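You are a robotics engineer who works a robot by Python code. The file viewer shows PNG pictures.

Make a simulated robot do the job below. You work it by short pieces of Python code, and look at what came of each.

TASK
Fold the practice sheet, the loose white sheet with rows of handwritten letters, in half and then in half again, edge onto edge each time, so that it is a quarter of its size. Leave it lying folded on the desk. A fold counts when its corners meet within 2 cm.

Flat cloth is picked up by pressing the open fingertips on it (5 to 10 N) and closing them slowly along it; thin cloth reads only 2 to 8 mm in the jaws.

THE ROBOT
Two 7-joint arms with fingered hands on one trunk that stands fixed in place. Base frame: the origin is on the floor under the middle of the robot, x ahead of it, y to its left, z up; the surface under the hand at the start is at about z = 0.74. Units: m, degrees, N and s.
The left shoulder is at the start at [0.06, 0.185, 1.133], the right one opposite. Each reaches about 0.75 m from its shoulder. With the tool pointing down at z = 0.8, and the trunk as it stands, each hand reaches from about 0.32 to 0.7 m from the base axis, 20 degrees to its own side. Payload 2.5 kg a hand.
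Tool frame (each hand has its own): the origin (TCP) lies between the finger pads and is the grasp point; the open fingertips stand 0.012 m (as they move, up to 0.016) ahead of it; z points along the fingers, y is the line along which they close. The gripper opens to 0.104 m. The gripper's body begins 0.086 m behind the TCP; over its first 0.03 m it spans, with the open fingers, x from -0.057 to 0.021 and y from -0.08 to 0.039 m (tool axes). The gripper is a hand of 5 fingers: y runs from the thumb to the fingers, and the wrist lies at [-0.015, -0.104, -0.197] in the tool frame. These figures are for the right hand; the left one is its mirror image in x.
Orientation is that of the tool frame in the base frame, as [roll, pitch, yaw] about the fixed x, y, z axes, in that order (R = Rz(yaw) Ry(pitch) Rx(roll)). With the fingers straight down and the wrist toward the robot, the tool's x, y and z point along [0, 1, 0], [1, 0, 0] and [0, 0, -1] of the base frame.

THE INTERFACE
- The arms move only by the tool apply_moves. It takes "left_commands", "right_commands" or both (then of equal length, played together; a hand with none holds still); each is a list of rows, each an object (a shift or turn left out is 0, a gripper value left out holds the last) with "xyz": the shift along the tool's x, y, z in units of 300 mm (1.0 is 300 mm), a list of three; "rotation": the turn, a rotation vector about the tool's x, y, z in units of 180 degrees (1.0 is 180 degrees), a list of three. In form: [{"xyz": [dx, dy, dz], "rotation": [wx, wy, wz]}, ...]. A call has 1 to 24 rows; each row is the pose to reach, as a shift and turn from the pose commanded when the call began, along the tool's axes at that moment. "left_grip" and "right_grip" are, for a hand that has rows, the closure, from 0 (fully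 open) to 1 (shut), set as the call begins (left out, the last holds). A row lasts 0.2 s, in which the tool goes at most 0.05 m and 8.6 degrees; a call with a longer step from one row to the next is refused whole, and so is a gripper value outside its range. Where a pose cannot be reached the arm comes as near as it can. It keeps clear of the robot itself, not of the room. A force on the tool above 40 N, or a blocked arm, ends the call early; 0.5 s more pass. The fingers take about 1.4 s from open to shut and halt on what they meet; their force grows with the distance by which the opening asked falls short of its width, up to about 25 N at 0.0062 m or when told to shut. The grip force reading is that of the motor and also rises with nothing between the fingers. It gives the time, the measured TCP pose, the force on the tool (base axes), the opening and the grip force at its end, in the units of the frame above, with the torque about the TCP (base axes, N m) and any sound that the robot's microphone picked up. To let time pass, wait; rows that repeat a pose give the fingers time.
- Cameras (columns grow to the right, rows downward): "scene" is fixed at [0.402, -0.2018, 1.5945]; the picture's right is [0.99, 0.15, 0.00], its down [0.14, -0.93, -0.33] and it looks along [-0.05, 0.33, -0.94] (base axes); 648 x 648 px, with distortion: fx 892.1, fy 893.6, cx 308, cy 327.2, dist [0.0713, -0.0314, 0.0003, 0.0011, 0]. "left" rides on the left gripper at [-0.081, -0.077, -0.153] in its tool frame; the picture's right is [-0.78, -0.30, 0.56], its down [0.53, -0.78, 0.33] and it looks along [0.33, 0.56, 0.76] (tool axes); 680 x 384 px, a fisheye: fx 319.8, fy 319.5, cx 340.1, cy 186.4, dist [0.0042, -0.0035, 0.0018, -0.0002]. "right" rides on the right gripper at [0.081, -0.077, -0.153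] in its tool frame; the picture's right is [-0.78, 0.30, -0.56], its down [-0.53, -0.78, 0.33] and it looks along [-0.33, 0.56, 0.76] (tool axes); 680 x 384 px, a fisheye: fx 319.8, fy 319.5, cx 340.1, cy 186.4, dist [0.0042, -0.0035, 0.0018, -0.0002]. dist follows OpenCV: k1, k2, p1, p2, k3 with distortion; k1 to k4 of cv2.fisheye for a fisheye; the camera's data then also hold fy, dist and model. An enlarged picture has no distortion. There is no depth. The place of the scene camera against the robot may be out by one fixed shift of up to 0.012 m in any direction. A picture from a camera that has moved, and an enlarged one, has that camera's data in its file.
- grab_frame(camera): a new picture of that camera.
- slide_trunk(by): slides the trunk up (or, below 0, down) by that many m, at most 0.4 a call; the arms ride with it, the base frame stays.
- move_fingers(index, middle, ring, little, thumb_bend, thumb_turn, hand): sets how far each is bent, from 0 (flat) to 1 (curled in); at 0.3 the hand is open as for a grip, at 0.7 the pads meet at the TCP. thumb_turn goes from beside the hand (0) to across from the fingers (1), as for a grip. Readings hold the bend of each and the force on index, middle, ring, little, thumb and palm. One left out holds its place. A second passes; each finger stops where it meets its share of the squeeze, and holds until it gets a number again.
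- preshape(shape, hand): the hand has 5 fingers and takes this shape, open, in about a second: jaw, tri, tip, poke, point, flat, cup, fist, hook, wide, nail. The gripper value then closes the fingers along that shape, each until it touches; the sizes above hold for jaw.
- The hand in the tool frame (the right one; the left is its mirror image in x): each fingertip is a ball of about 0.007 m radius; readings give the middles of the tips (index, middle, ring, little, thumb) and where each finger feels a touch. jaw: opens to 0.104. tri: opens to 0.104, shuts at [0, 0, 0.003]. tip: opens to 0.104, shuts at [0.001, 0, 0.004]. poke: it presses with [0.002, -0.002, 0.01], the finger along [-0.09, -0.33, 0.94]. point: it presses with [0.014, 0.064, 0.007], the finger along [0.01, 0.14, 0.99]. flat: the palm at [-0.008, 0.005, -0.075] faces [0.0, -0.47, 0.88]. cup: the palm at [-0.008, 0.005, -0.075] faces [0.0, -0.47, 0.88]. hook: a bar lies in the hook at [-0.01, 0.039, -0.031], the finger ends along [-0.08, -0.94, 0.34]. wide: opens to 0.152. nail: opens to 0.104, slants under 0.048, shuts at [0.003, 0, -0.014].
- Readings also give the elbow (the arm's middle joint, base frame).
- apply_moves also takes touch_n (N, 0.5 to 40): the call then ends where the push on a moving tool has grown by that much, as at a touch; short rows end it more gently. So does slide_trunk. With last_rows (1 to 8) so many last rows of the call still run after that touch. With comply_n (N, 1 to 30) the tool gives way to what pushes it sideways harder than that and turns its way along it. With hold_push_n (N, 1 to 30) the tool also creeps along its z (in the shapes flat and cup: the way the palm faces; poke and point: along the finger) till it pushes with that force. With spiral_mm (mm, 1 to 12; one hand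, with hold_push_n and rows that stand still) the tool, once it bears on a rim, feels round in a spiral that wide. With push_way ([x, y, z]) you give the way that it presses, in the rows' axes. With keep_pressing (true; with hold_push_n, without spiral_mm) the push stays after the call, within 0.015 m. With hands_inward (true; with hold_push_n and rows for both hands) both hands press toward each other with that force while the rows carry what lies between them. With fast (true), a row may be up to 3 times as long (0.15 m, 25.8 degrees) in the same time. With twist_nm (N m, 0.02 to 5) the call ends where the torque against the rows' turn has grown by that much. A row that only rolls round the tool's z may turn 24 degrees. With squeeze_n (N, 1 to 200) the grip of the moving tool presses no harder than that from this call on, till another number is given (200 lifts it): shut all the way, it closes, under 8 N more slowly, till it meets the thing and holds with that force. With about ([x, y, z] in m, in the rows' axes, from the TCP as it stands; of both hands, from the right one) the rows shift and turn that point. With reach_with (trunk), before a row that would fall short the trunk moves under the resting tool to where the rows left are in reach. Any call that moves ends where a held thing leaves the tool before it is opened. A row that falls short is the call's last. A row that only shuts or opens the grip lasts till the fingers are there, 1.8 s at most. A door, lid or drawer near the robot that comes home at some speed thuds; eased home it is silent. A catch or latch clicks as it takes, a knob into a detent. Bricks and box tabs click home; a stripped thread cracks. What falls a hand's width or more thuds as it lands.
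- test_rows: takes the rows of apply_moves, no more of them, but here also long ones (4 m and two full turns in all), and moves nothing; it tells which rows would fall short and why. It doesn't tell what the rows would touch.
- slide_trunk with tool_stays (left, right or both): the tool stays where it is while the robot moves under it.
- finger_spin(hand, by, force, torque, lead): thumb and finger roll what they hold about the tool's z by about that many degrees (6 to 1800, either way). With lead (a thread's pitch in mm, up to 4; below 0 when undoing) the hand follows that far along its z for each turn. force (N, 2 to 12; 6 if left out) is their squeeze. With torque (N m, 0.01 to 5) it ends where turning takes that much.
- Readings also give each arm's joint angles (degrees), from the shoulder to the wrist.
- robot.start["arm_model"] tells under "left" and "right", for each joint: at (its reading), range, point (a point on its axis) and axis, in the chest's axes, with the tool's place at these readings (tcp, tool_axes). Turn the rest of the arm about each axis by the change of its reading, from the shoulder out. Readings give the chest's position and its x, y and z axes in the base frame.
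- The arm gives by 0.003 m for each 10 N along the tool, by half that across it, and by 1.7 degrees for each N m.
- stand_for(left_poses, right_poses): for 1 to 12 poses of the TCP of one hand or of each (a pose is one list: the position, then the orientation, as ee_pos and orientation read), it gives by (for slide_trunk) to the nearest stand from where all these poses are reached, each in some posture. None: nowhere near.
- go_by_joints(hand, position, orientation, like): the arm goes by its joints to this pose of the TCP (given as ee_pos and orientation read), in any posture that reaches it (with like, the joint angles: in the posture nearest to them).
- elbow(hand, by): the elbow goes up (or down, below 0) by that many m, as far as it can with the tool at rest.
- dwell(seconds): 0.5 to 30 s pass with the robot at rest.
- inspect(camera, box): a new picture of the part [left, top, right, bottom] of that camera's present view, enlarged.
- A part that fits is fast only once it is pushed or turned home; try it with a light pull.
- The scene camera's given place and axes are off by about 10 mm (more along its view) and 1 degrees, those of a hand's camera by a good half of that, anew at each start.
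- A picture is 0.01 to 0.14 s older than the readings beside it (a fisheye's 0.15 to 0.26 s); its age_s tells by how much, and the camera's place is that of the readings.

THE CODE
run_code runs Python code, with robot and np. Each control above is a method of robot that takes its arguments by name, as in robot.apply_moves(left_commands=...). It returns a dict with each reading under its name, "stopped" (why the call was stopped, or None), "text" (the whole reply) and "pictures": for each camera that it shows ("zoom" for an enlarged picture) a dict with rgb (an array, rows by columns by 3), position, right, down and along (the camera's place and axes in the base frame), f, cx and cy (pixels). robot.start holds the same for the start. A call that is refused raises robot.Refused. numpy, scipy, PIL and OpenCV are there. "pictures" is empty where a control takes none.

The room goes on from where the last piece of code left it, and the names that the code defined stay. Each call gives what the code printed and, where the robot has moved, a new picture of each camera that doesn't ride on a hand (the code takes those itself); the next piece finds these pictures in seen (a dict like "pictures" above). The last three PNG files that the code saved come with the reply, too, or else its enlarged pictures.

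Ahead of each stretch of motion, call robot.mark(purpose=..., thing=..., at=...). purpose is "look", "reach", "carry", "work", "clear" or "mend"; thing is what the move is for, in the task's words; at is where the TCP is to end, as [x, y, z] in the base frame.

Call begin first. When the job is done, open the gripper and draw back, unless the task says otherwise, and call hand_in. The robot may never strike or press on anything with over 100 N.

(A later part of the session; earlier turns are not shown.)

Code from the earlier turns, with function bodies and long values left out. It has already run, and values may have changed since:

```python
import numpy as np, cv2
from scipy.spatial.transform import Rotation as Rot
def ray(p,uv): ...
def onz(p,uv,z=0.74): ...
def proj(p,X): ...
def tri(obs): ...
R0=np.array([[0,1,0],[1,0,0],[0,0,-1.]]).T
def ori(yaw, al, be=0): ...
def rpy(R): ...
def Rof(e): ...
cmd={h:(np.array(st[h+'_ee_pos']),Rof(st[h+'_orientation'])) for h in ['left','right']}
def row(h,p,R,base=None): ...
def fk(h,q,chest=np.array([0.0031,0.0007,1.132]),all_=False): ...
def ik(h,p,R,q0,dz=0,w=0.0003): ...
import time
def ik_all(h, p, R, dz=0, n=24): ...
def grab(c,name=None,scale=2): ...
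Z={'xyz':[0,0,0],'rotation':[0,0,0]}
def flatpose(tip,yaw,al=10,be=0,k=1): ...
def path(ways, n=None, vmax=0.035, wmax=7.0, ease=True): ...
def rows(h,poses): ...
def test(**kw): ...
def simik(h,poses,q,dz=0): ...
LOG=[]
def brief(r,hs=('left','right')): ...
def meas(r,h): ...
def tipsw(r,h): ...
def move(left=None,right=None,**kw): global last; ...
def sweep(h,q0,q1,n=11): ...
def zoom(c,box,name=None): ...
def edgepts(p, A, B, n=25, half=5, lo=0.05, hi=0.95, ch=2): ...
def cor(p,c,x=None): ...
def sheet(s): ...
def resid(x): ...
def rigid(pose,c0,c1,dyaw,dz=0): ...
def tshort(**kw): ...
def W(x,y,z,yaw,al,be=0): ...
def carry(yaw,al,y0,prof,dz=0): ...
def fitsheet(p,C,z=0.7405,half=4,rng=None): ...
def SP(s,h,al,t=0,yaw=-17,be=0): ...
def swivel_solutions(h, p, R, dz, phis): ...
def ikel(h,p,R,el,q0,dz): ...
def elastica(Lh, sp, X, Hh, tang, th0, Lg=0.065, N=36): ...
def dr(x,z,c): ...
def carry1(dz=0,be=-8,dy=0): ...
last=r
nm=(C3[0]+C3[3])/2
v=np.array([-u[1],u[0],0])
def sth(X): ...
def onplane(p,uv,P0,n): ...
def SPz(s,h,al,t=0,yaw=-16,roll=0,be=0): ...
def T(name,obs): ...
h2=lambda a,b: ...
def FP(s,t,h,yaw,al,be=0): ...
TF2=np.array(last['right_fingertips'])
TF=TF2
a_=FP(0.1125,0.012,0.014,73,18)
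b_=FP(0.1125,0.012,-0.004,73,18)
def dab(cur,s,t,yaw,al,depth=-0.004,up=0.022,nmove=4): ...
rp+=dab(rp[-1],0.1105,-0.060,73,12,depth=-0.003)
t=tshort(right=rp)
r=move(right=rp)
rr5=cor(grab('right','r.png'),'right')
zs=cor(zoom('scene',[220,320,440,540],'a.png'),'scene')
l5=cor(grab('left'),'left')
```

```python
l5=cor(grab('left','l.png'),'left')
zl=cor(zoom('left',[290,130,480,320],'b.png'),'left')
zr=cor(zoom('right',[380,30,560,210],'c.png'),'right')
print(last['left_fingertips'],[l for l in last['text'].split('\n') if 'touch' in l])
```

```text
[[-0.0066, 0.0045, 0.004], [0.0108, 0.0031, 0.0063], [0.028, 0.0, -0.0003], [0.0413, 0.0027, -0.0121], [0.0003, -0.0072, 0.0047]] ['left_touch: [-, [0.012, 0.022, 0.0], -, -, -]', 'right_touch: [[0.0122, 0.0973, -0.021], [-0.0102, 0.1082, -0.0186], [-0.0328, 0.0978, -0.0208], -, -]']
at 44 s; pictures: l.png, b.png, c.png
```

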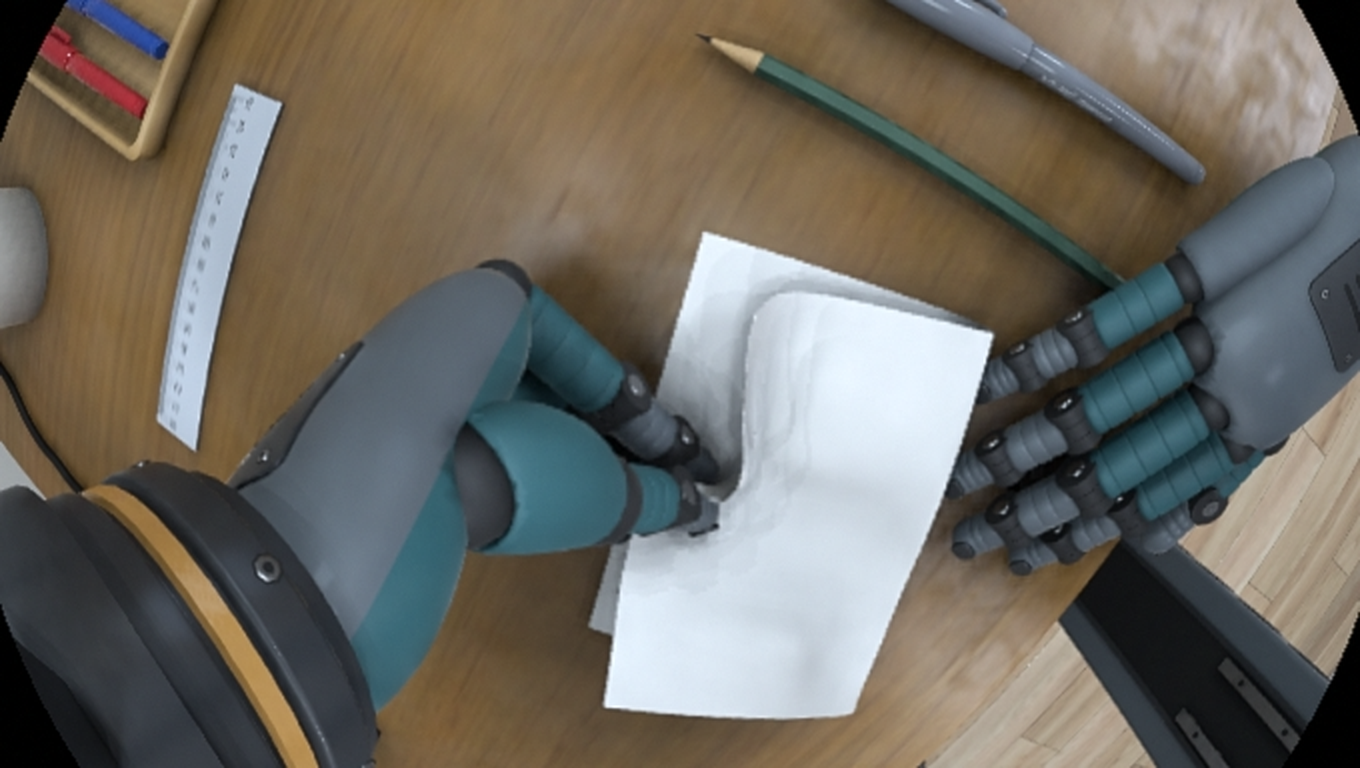

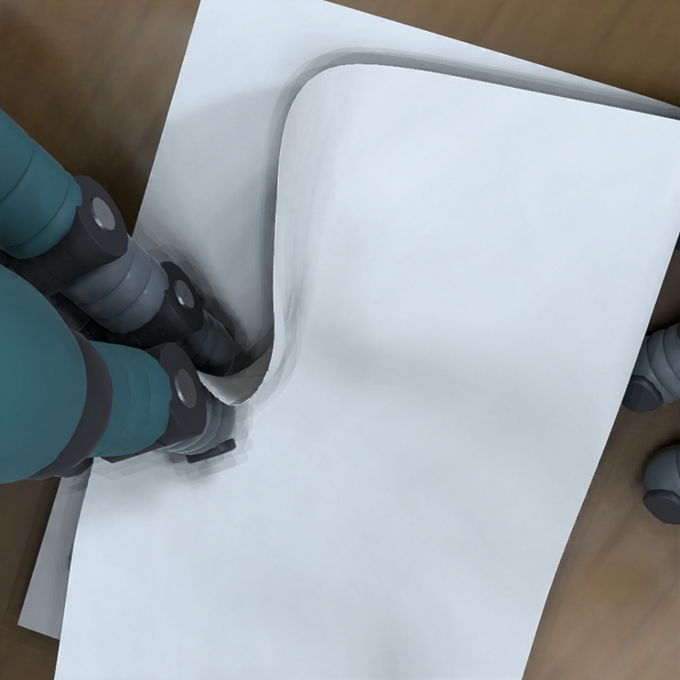

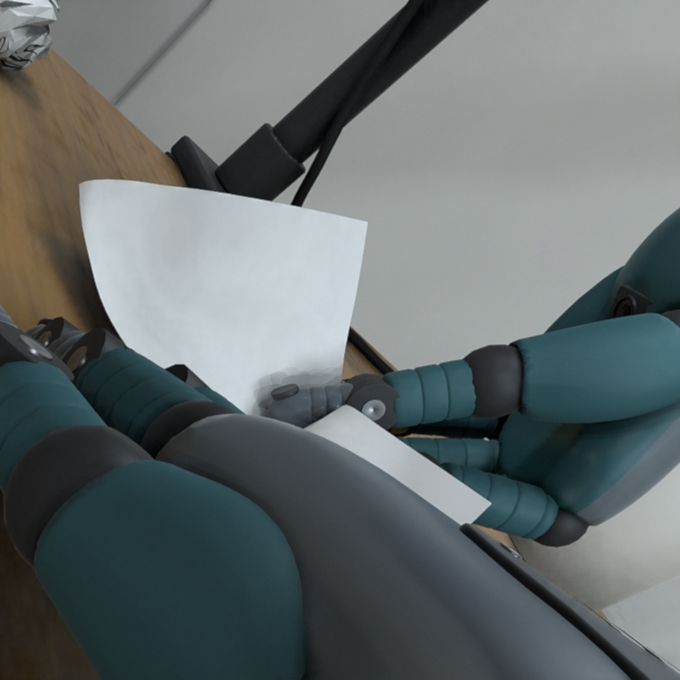

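```python
robot.mark(purpose='mend',thing='practice sheet',at=list(map(float,cmd['left'][0])))
r=robot.move_fingers(thumb_bend=0.5,hand='left');last=r;LOG.append(r);brief(r)
print(r['left_fingertips'],r['left_bend']);print(sth(tipsw(r,'left')))
time.sleep(0.4)
l5=cor(grab('left','l.png'),'left');zr=cor(zoom('right',[380,30,560,210],'c.png'),'right');zs=cor(zoom('scene',[220,320,440,540],'a.png'),'scene')
```

```text
t 45.7 stopped None
left [0.3938, -0.009, 0.7542] [-135.6, 7.1, 66.9] F [-0.3, 0.3, -0.3] T [0.0, 0.0, 0.01] w 0.0032 g 0.1 ff [0.0, 0.0, 0.0, 0.0, 0.1, 0.0] q [49.5, -1.8, -61.1, 45.5, 50.8, -84.5, 16.2]
right [0.2582, -0.1323, 0.7005] [167.0, 0.4, 163.5] F [-1.6, -1.6, 15.9] T [1.47, -0.7, 0.09] w 0.0961 g 0.0 ff [2.7, 9.6, 3.8, 0.0, 0.1, 0.0] q [8.6, 58.5, -64.5, 97.5, -62.6, 19.7, 85.3]
['chest position: [0.0023, -0.0015, 1.1939]']
[[-0.0051, -0.0073, 0.0003], [0.0097, -0.0052, 0.003], [0.028, 0.0, -0.0003], [0.0413, 0.0027, -0.0121], [0.003, -0.0224, 0.0031]] [0.73, 0.73, 0.72, 0.72, 0.66, 1.0]
[[ 0.1888 -0.0028  0.0197]
 [ 0.19    0.0114  0.0145]
 [ 0.198   0.0286  0.011 ]
 [ 0.2097  0.0414  0.0158]
 [ 0.1771  0.0077  0.0272]]
at 46 s; pictures: scene, l.png, c.png, a.png
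```

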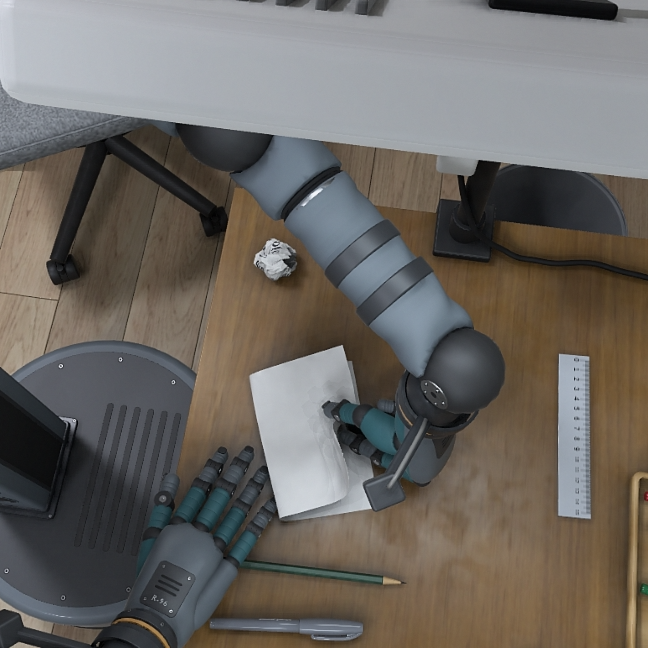

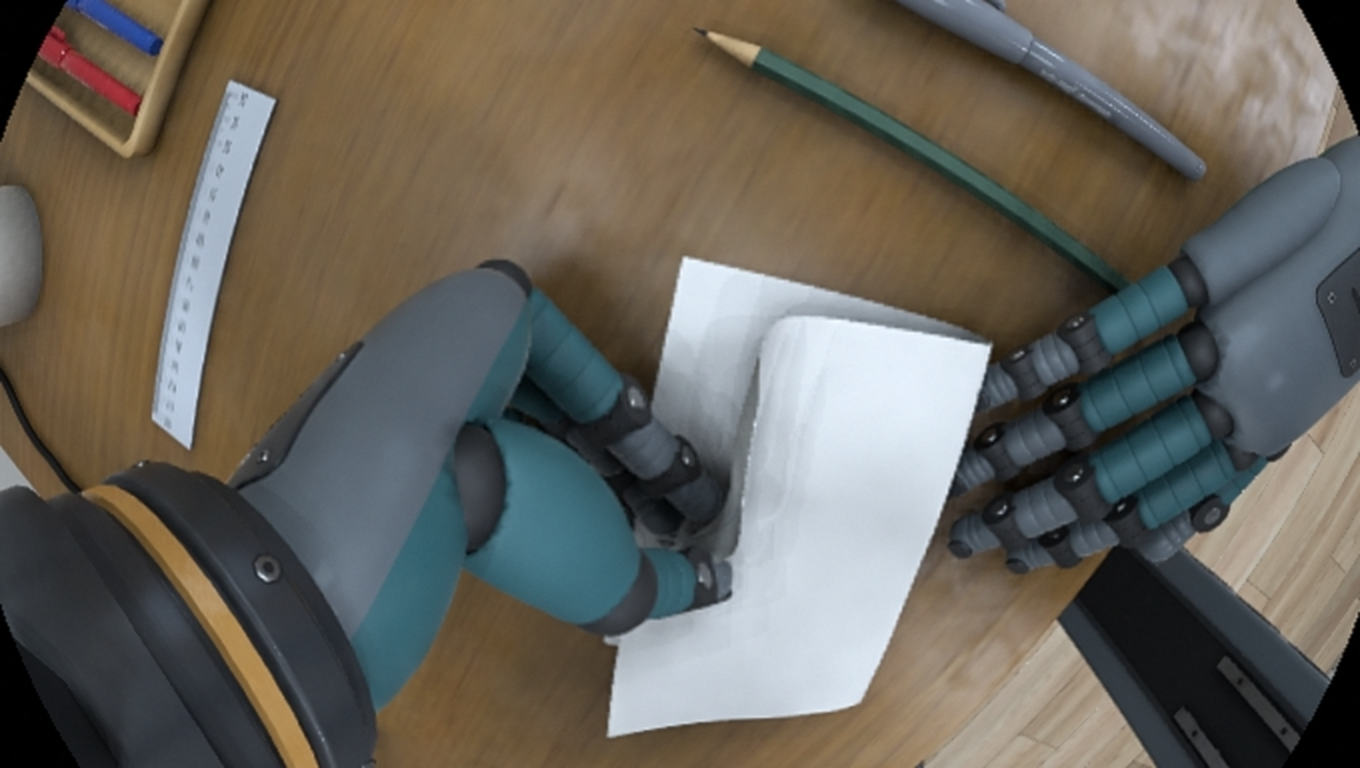

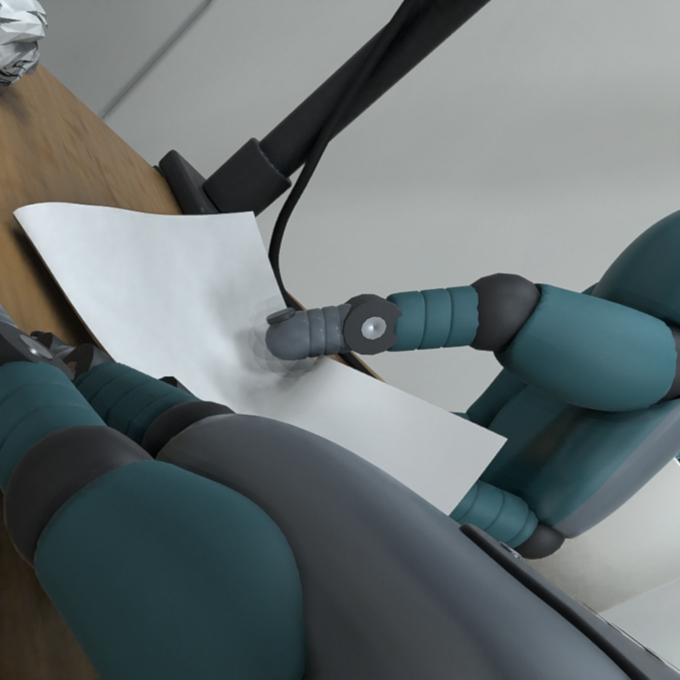

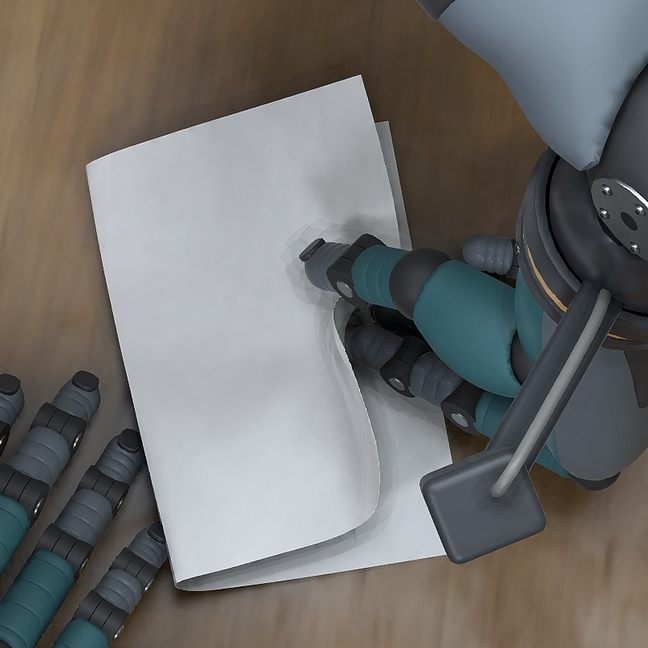

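```python
def TW(name,obs):
    X,e=tri(obs);print(name,np.round(X,4),np.round(np.array(e)*1000,1));return X
cl=TW('crease L',[(zs,[87,165]),(l5,h2(860,703)),(zr,[13,213])])
cr=TW('crease R',[(zs,[176,587]),(l5,h2(991,343))])
TW('top L',[(zs,[361,75]),(l5,h2(608,737)),(zr,[253,212])])
TW('top R',[(zs,[377,447]),(zr,[507,438])])
TW('low L',[(zs,[388,122]),(l5,h2(606,643))])
print('low R',onz(l5,[h2(683,257)],0.7405))
print(np.degrees(np.arctan2(*(cl-cr)[[1,0]])),np.linalg.norm(cl-cr))
print(tipsw(last,'right'),tipsw(last,'left'))
print(proj(zs,tri([(l5,h2(757,385)),(zr,[507,438])])[0]),tri([(l5,h2(757,385)),(zr,[507,438])]))
```

```text
crease L [0.2846 0.0413 0.7441] [1.3 2.  0.9]
crease R [ 0.3391 -0.0963  0.7611] [1.1 1.1]
top L [0.3729 0.0725 0.7848] [0.8 0.8 0.4]
top R [ 0.3951 -0.0511  0.8058] [1.8 1.8]
low L [0.3834 0.0715 0.7411] [0.3 0.3]
low R [[ 0.4286 -0.0681  0.7405]]
111.61847907077444 0.14903969069711354
[[ 0.2716 -0.0452  0.745 ]
 [ 0.2963 -0.0395  0.7444]
 [ 0.314  -0.0556  0.7451]
 [ 0.3288 -0.0851  0.7529]
 [ 0.2322 -0.0779  0.7586]] [[ 0.3871 -0.011   0.7597]
 [ 0.3923  0.0023  0.7545]
 [ 0.4049  0.0165  0.751 ]
 [ 0.4198  0.0254  0.7558]
 [ 0.3789  0.0024  0.7672]]
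[[375.787  451.6077]] (array([ 0.3959, -0.054 ,  0.805 ]), [np.float64(0.004812750189951616), np.float64(0.0048127501899517125)])
at 46 s; pictures: none, as the robot has not moved
```

```python
def FW(x,y,h,yaw,al,be=0): return flatpose([x,y,0.74+h],yaw,al,be)
cur=cmd['right'];tip=cur[0]+cur[1]@TF[1];print(tip)
ways=[cur,FW(0.287,-0.044,0.010,72,12),FW(0.275,-0.055,0.022,66,11),FW(0.29,-0.06,0.05,48,10),FW(0.333,-0.063,0.042,27,9),FW(0.339,-0.061,0.028,25,9)]
rp=path(ways[:3],n=4,ease=False)+path(ways[2:],n=10)
print(tshort(right=rp+[FW(0.339,-0.061,0.003,25,9)]))
q=simik('right',rp,np.array(last['right_joint angles']),0.06)
```

```text
[ 0.2959 -0.0421  0.7416]
every row is in reach
[ 0.249 -0.135  0.706] [  9.  61. -66. 101. -64.  17.  88.] 0.0 0.0 [ 0.09 -0.41  1.05]
[ 0.24  -0.136  0.712] [  8.  64. -68. 104. -65.  13.  91.] 0.0 0.0 [ 0.09 -0.42  1.06]
[ 0.232 -0.138  0.717] [  8.  66. -71. 107. -67.   9.  94.] 0.1 0.0 [ 0.08 -0.42  1.07]
[ 0.224 -0.142  0.722] [  8.  68. -74. 110. -67.   4.  96.] 0.1 0.1 [ 0.08 -0.43  1.08]
[ 0.22 -0.14  0.73] [ 16.  70. -84. 114. -61.  -3.  94.] 0.3 0.2 [ 0.09 -0.43  1.09]
[ 0.217 -0.137  0.739] [ 21.  71. -91. 117. -53. -10.  88.] 0.2 0.1 [ 0.1  -0.43  1.09]
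[ 0.215 -0.134  0.746] [ 21.  72. -94. 121. -48. -17.  85.] 0.1 0.0 [ 0.1  -0.43  1.1 ]
[ 0.214 -0.129  0.751] [ 21.  71. -95. 124. -45. -23.  84.] 0.0 0.0 [ 0.1  -0.43  1.09]
[ 0.215 -0.124  0.751] [ 19.  69. -95. 125. -43. -31.  84.] 0.0 0.0 [ 0.09 -0.43  1.08]
[ 0.219 -0.118  0.751] [ 18.  67. -95. 126. -41. -38.  85.] 0.0 0.0 [ 0.1  -0.42  1.07]
[ 0.226 -0.112  0.75 ] [ 17.  64. -94. 126. -39. -44.  85.] 0.0 0.0 [ 0.1  -0.42  1.06]
[ 0.232 -0.105  0.748] [ 16.  60. -93. 126. -37. -49.  85.] 0.0 0.0 [ 0.1  -0.41  1.05]
[ 0.238 -0.099  0.745] [ 16.  58. -92. 125. -36. -53.  85.] 0.0 0.0 [ 0.1  -0.4   1.04]
[ 0.242 -0.094  0.731] [ 15.  54. -92. 122. -36. -54.  87.] 0.0 0.0 [ 0.1  -0.39  1.02]
at 46 s; pictures: scene
```

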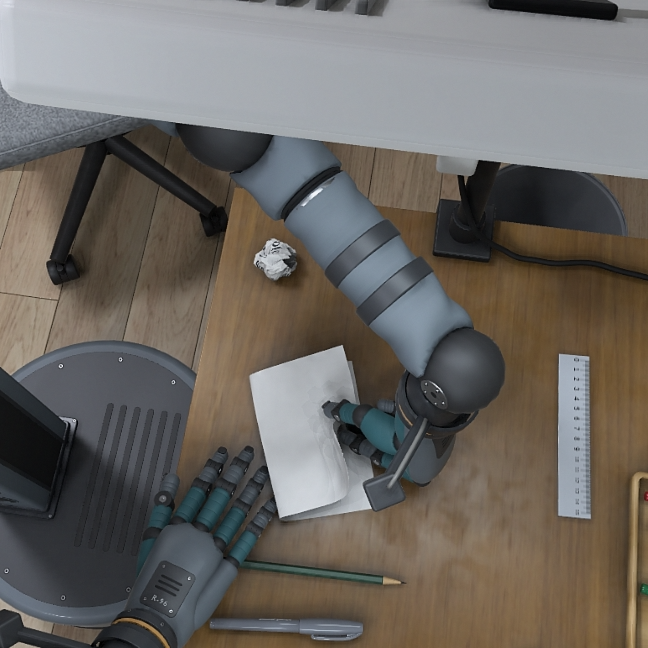

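```python
ways=[cur,FW(0.287,-0.044,0.010,72,12),FW(0.275,-0.055,0.022,66,11),FW(0.29,-0.06,0.052,48,10),FW(0.334,-0.062,0.046,26,9)]
rp=path(ways[:3],n=4,ease=False)+path(ways[2:],n=8)
robot.mark(purpose='mend',thing='practice sheet',at=list(map(float,FW(0.339,-0.061,0.005,25,9)[0])))
r=move(right=rp);print(tipsw(r,'right'));print(r['right_fingertips'],r['right_shape'],r['right_bend'])
time.sleep(0.3)
l5=cor(grab('left','l.png'),'left');rr5=cor(grab('right','r.png'),'right');zs=cor(zoom('scene',[220,320,440,540],'a.png'),'scene')
```

```text
t 49.4 stopped None
left [0.3941, -0.0086, 0.7542] [-135.6, 7.2, 67.0] F [0.0, -0.4, 0.2] T [-0.02, -0.01, -0.02] w 0.0162 g 0.0 ff [0.0, 0.0, 0.0, 0.0, 0.0, 0.1] q [49.5, -1.8, -61.1, 45.7, 50.7, -84.6, 16.4]
right [0.2364, -0.0979, 0.7407] [173.0, 1.5, 116.0] F [0.0, 0.8, 0.2] T [-0.01, 0.0, 0.01] w 0.0961 g 0.0 ff [0.1, 0.1, 0.1, 0.1, 0.1, 0.0] q [-45.9, 2.4, -6.9, 125.0, -163.9, 38.0, 149.6]
["right joints allow a turn about the tool's z of: [0.0, -300.0]", 'chest position: [0.0027, -0.0001, 1.1935]']
[[ 0.3136 -0.0463  0.7769]
 [ 0.333  -0.062   0.7733]
 [ 0.3342 -0.0855  0.7772]
 [ 0.3233 -0.1163  0.7886]
 [ 0.2637 -0.0385  0.793 ]]
[[0.0116, 0.0958, -0.025], [-0.0109, 0.1057, -0.0196], [-0.0327, 0.097, -0.024], [-0.0559, 0.0752, -0.0376], [0.04, 0.0567, -0.0468]] flat [0.01, 0.0, 0.0, 0.01, 0.7, 0.0]
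at 49 s; pictures: scene, l.png, r.png, a.png
```

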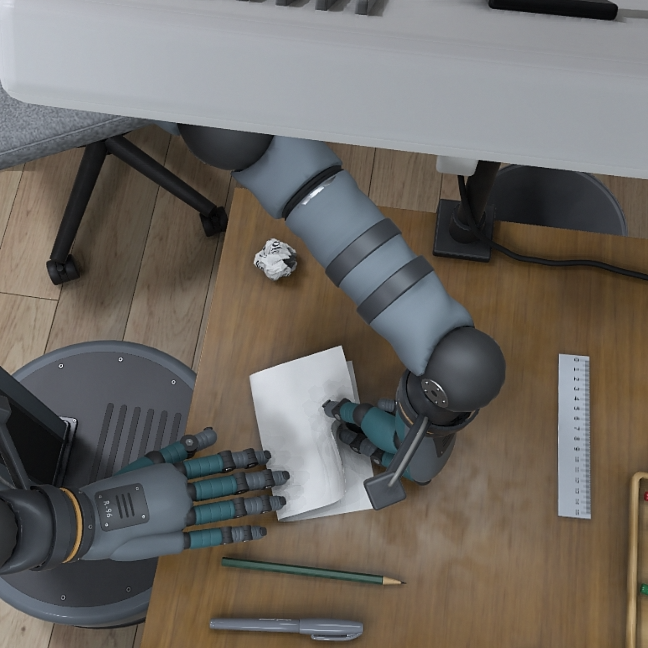

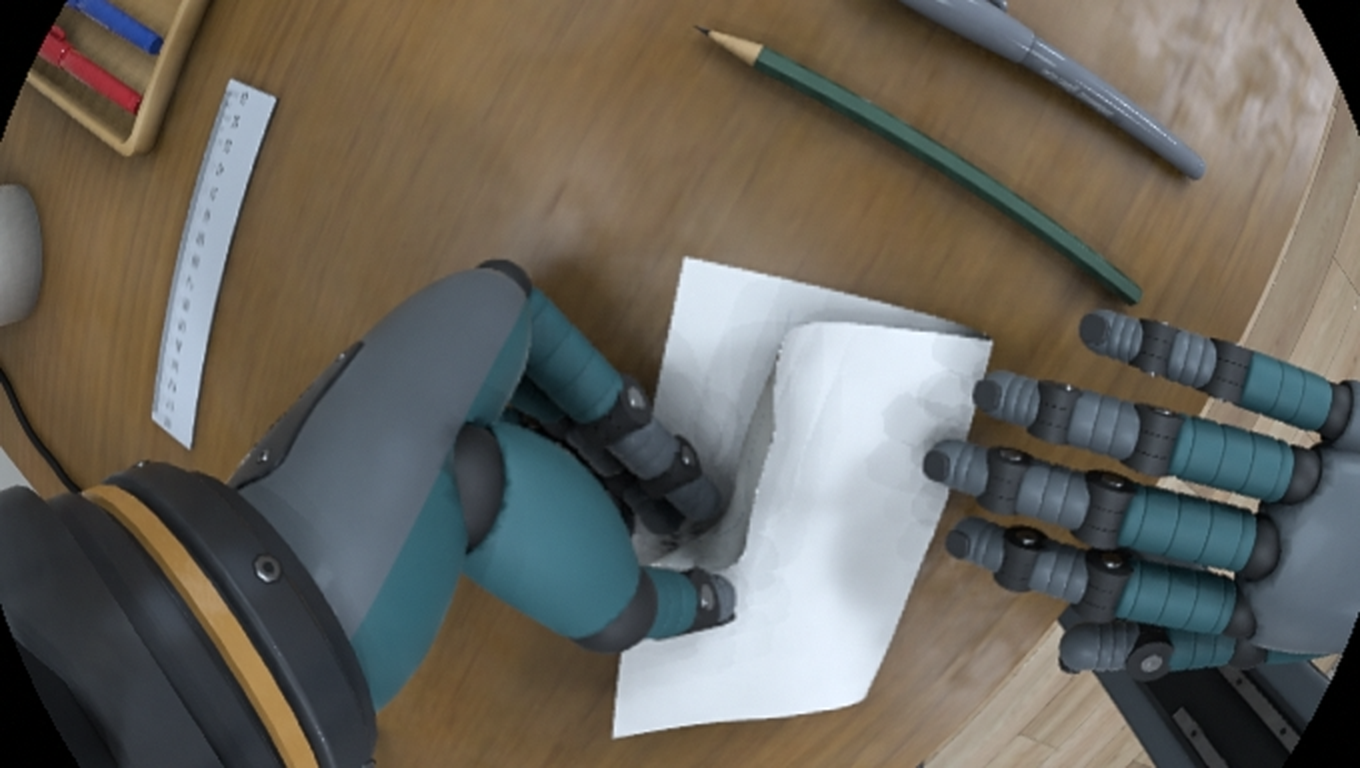

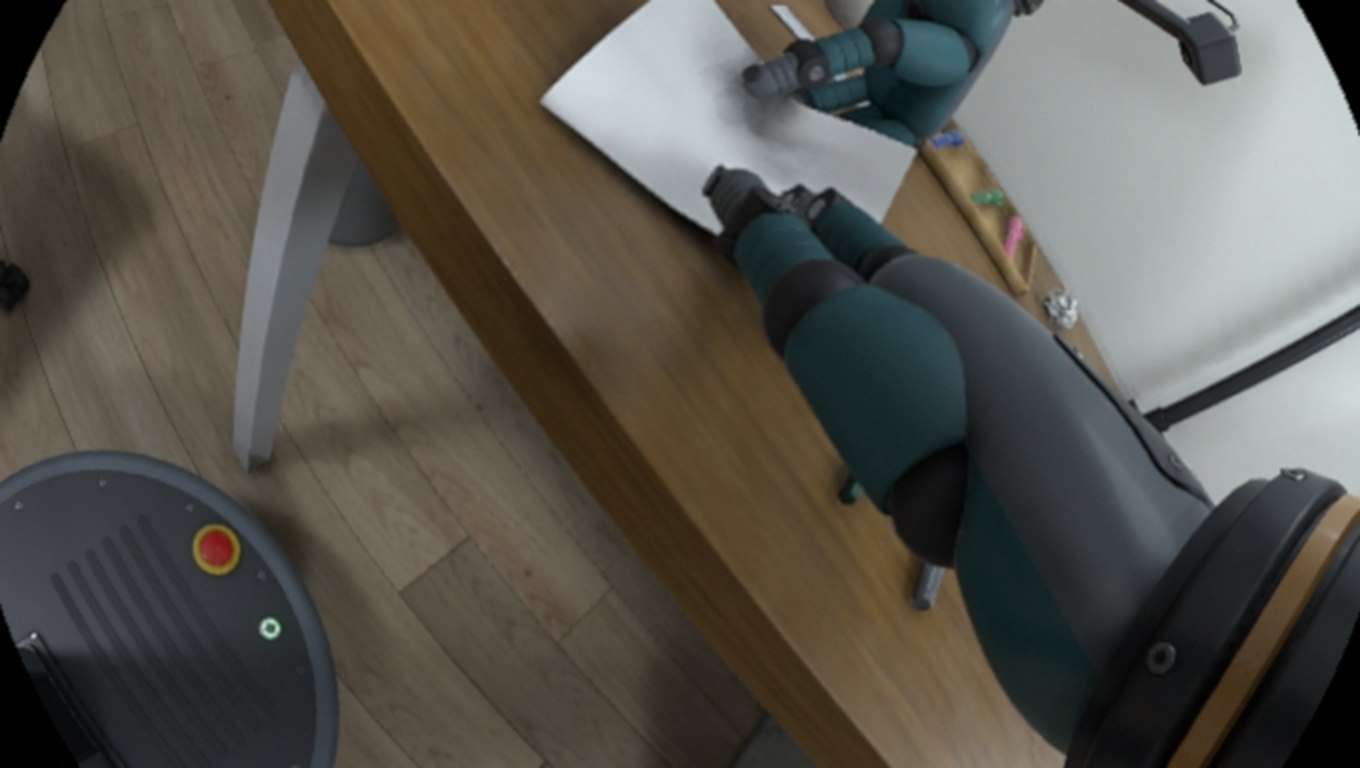

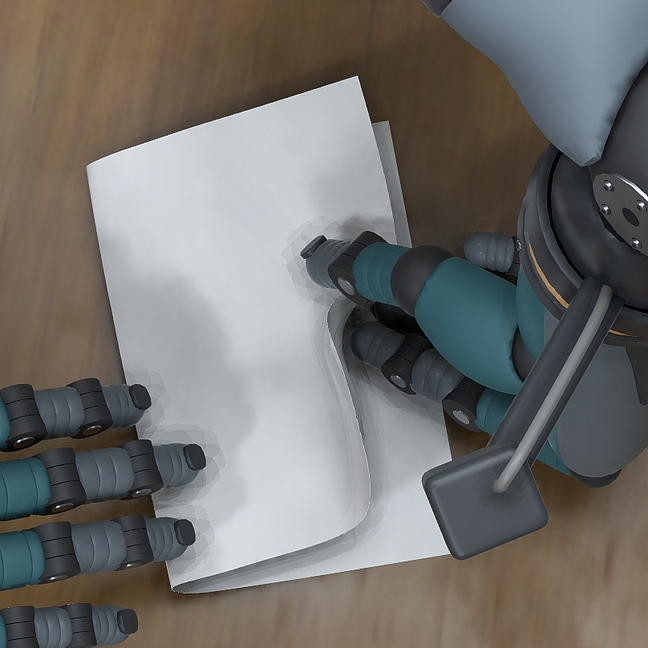

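```python
def cmdtips(h):
    r=robot.test_rows(**{h+'_commands':[Z]});return np.array(r[h+' fingertips at the last pose, as now bent (base frame)'])
print(cmdtips('right'));print(tipsw(last,'right'));print(cmd['right'][0],rp[-1][0],last['right_elbow'])
print(cmdtips('left'));print(tipsw(last,'left'));print(cmd['left'][0],last['left_fingertips'])
cl=TW('crease L',[(zs,[87,166]),(l5,h2(864,700)),(rr5,h2(540,101))])
TW('top R',[(zs,[365,440]),(rr5,h2(917,151))])
print(onz(zs,[[173,590]],0.742),onz(l5,[h2(992,340)],0.742))
for yaw,al in [(26,8),(30,8),(35,8)]:
    print(yaw,tshort(right=path([cmd['right'],FW(0.339,-0.061,0.002,yaw,al)],n=6)))
```

```text
[[ 0.314 -0.046  0.776]
 [ 0.334 -0.062  0.773]
 [ 0.335 -0.086  0.777]
 [ 0.323 -0.115  0.787]
 [ 0.265 -0.038  0.793]]
[[ 0.3136 -0.0463  0.7769]
 [ 0.333  -0.062   0.7733]
 [ 0.3342 -0.0855  0.7772]
 [ 0.3233 -0.1163  0.7886]
 [ 0.2637 -0.0385  0.793 ]]
[ 0.2364 -0.0979  0.7407] [ 0.2381 -0.0964  0.7493] [-0.1214, -0.1935, 0.9935]
[[ 0.389 -0.011  0.761]
 [ 0.394  0.003  0.756]
 [ 0.406  0.017  0.752]
 [ 0.421  0.027  0.757]
 [ 0.372  0.009  0.777]]
[[ 0.3874 -0.0106  0.7597]
 [ 0.3926  0.0027  0.7545]
 [ 0.4052  0.0169  0.7509]
 [ 0.42    0.0258  0.7557]
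 [ 0.3713  0.0099  0.7768]]
[ 0.3953 -0.0091  0.755 ] [[-0.0051, -0.0073, 0.0003], [0.0097, -0.0052, 0.003], [0.028, 0.0, -0.0003], [0.0413, 0.0027, -0.0121], [0.0052, -0.0365, 0.003]]
crease L [0.2847 0.0402 0.7442] [0.5 0.1 0.4]
top R [ 0.3922 -0.0512  0.8085] [0.4 0.4]
[[ 0.3375 -0.0959  0.742 ]] [[ 0.3316 -0.0984  0.742 ]]
26 every row is in reach
30 every row is in reach
35 every row is in reach
at 49 s; pictures: scene
```

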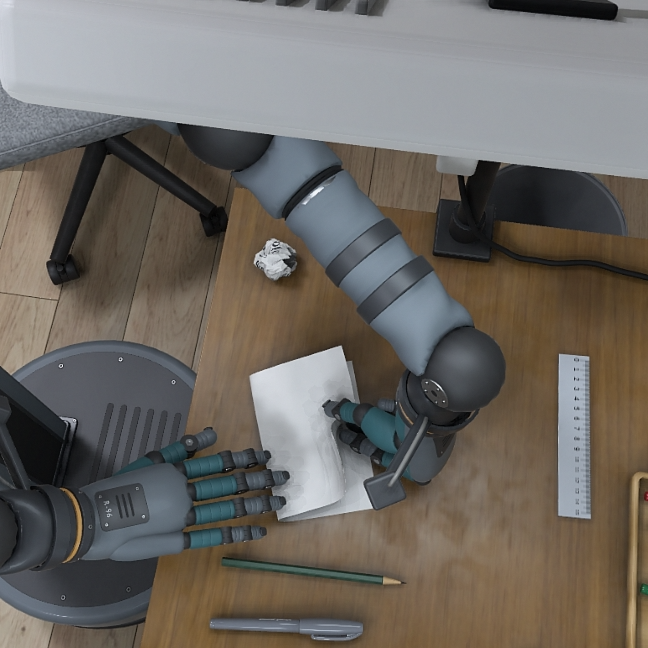

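```python
a_=FW(0.3405,-0.060,0.015,27,13);b_=FW(0.3405,-0.060,-0.002,27,13)
rp=path([cmd['right'],a_],n=4,ease=False)+path([a_,b_],n=8,ease=False)
print(tshort(right=rp))
robot.mark(purpose='work',thing='fold of the practice sheet',at=list(map(float,FW(0.3405,-0.060,0.003,27,13)[0])))
r=move(right=rp,touch_n=7);print(tipsw(r,'right'))
time.sleep(0.3)
l5=cor(grab('left','l.png'),'left');rr5=cor(grab('right','r.png'),'right');zs=cor(zoom('scene',[220,320,440,540],'a.png'),'scene')
```

```text
every row is in reach
t 52.8 stopped None
left [0.3938, -0.0087, 0.7541] [-135.6, 7.2, 67.0] F [0.8, -0.4, -0.2] T [0.02, -0.02, -0.04] w 0.0162 g 0.1 ff [0.0, 0.0, 0.0, 0.0, 0.0, 0.0] q [49.6, -1.9, -61.0, 45.5, 50.7, -84.5, 16.3]
right [0.2501, -0.0931, 0.6971] [165.4, 0.1, 116.8] F [0.0, -0.1, 6.1] T [0.22, -0.6, 0.03] w 0.0 g 0.1 ff [0.0, 0.2, 0.0, 0.0, 0.0, 0.0] q [-41.0, 9.7, -10.1, 109.3, -147.0, 19.2, 140.9]
["right joints allow a turn about the tool's z of: [10.0, -290.0]", 'chest position: [0.0017, -0.0006, 1.1938]']
[[ 0.3229 -0.0427  0.7466]
 [ 0.3429 -0.058   0.7453]
 [ 0.3451 -0.0823  0.7458]
 [ 0.3315 -0.1144  0.7513]
 [ 0.2705 -0.0379  0.7566]]
at 53 s; pictures: scene, l.png, r.png, a.png
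```

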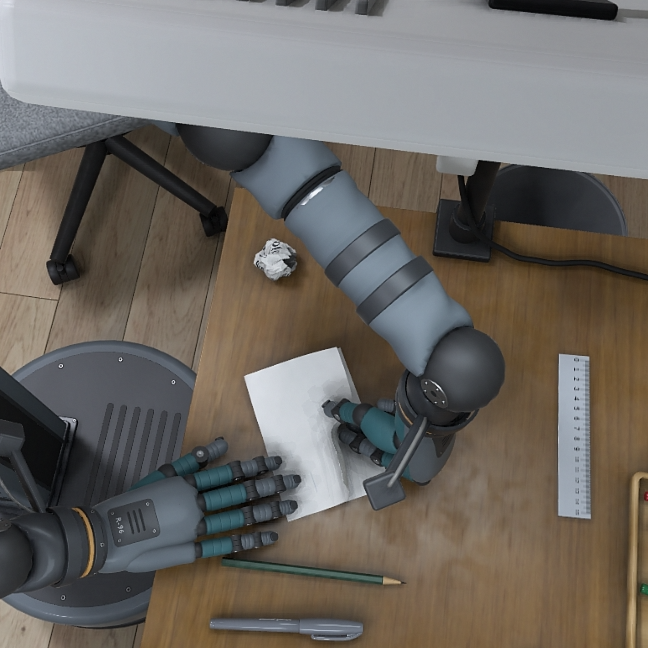

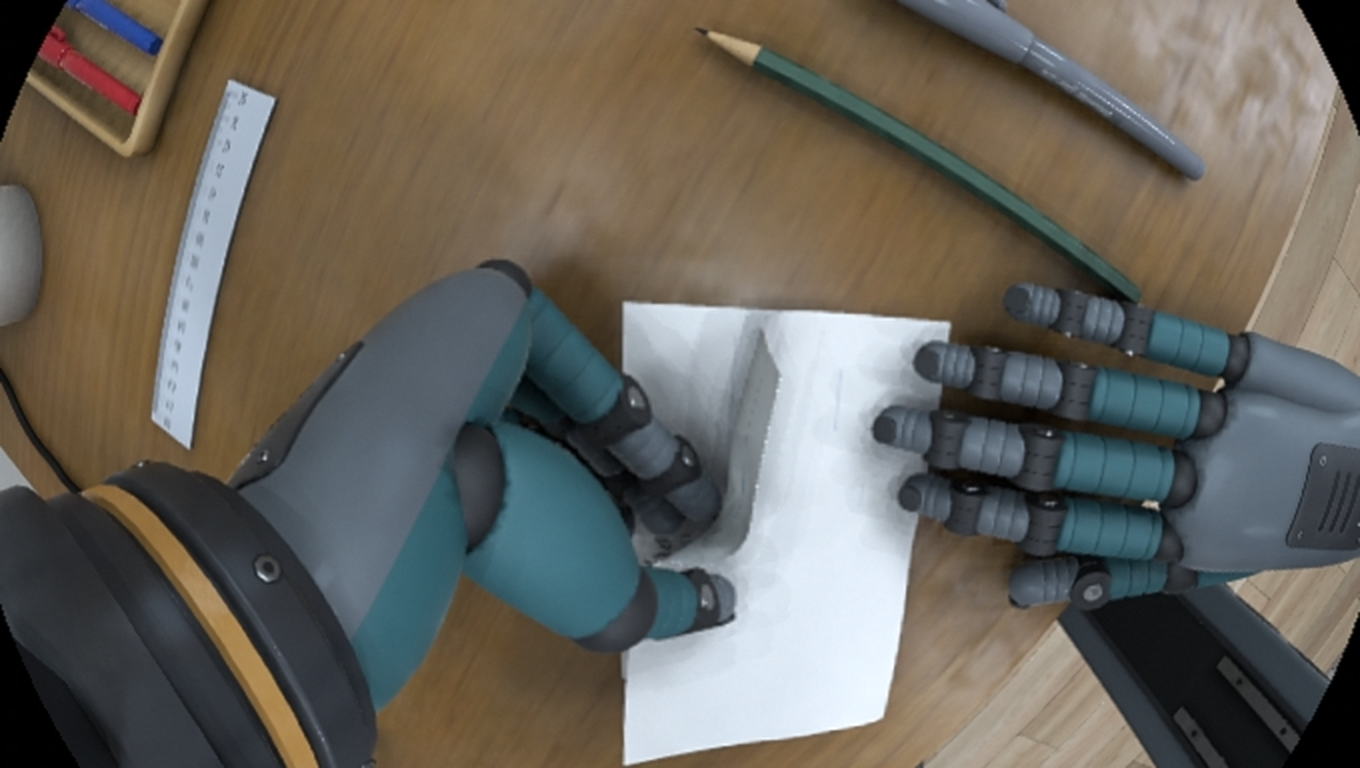

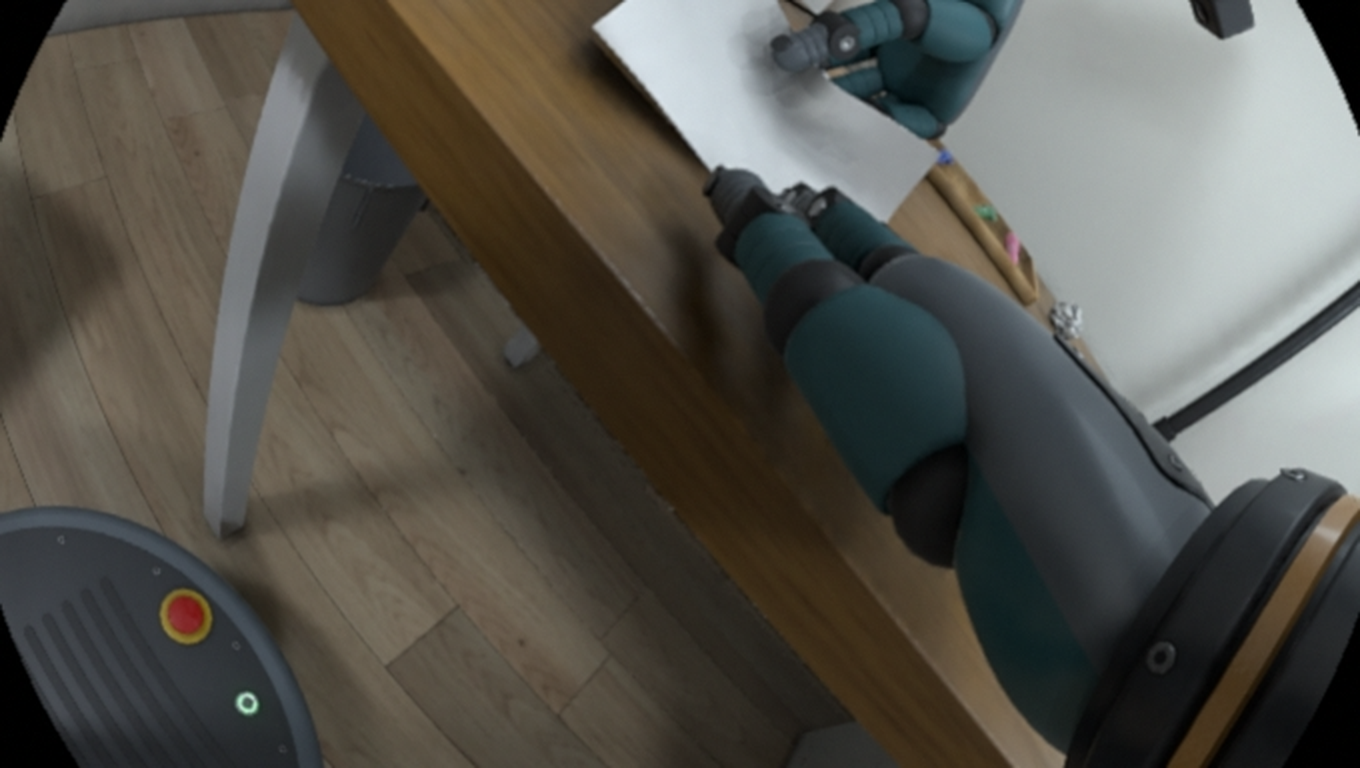

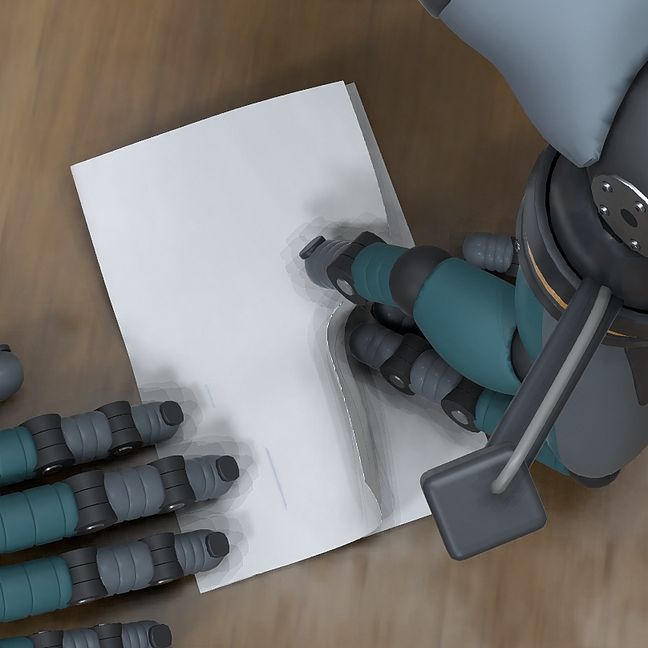

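```python
p0,Rc=cmd['left']
def Wz(x,y,z,yaw,al,roll=0,be=0): return (np.array([x,y,z]),ori(yaw,al,be)@Rot.from_euler('z',roll,degrees=True).as_matrix())
ways=[cmd['left'],(p0+[0.025,0.002,0.008],Rc),Wz(0.445,0.005,0.785,-14,-38,7),Wz(0.45,0.02,0.83,-10,-22,3)]
lp=path(ways,n=10)
t=tshort(left=lp);print(t)
if t.startswith('every'):
    robot.mark(purpose='clear',thing='practice sheet',at=list(map(float,lp[-1][0])))
    r=move(left=lp);print(r['left_elbow'])
    time.sleep(0.4)
    l5=cor(grab('left','l.png'),'left');rr5=cor(grab('right','r.png'),'right');zs=cor(zoom('scene',[220,320,440,540],'a.png'),'scene')
```

```text
every row is in reach
t 55.3 stopped None
left [0.4494, 0.0217, 0.8293] [-157.8, 1.3, 77.3] F [0.4, -0.3, -0.6] T [0.0, -0.01, -0.01] w 0.0162 g 0.1 ff [0.0, 0.0, 0.0, 0.0, 0.0, 0.0] q [58.2, 19.3, -73.9, 82.9, 49.7, -79.2, 47.7]
right [0.2511, -0.0925, 0.6991] [165.0, 0.1, 116.7] F [-0.8, -0.2, 9.5] T [0.25, -0.78, 0.04] w 0.0959 g 0.1 ff [0.0, 0.5, 0.0, 0.1, 0.0, 0.0] q [-41.1, 9.9, -10.2, 109.4, -146.8, 18.8, 140.8]
["left joints allow a turn about the tool's z of: [80.0, -80.0]", 'chest position: [0.0017, -0.0001, 1.1934]']
[0.2864, 0.2537, 1.0585]
at 55 s; pictures: scene, l.png, r.png, a.png
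```

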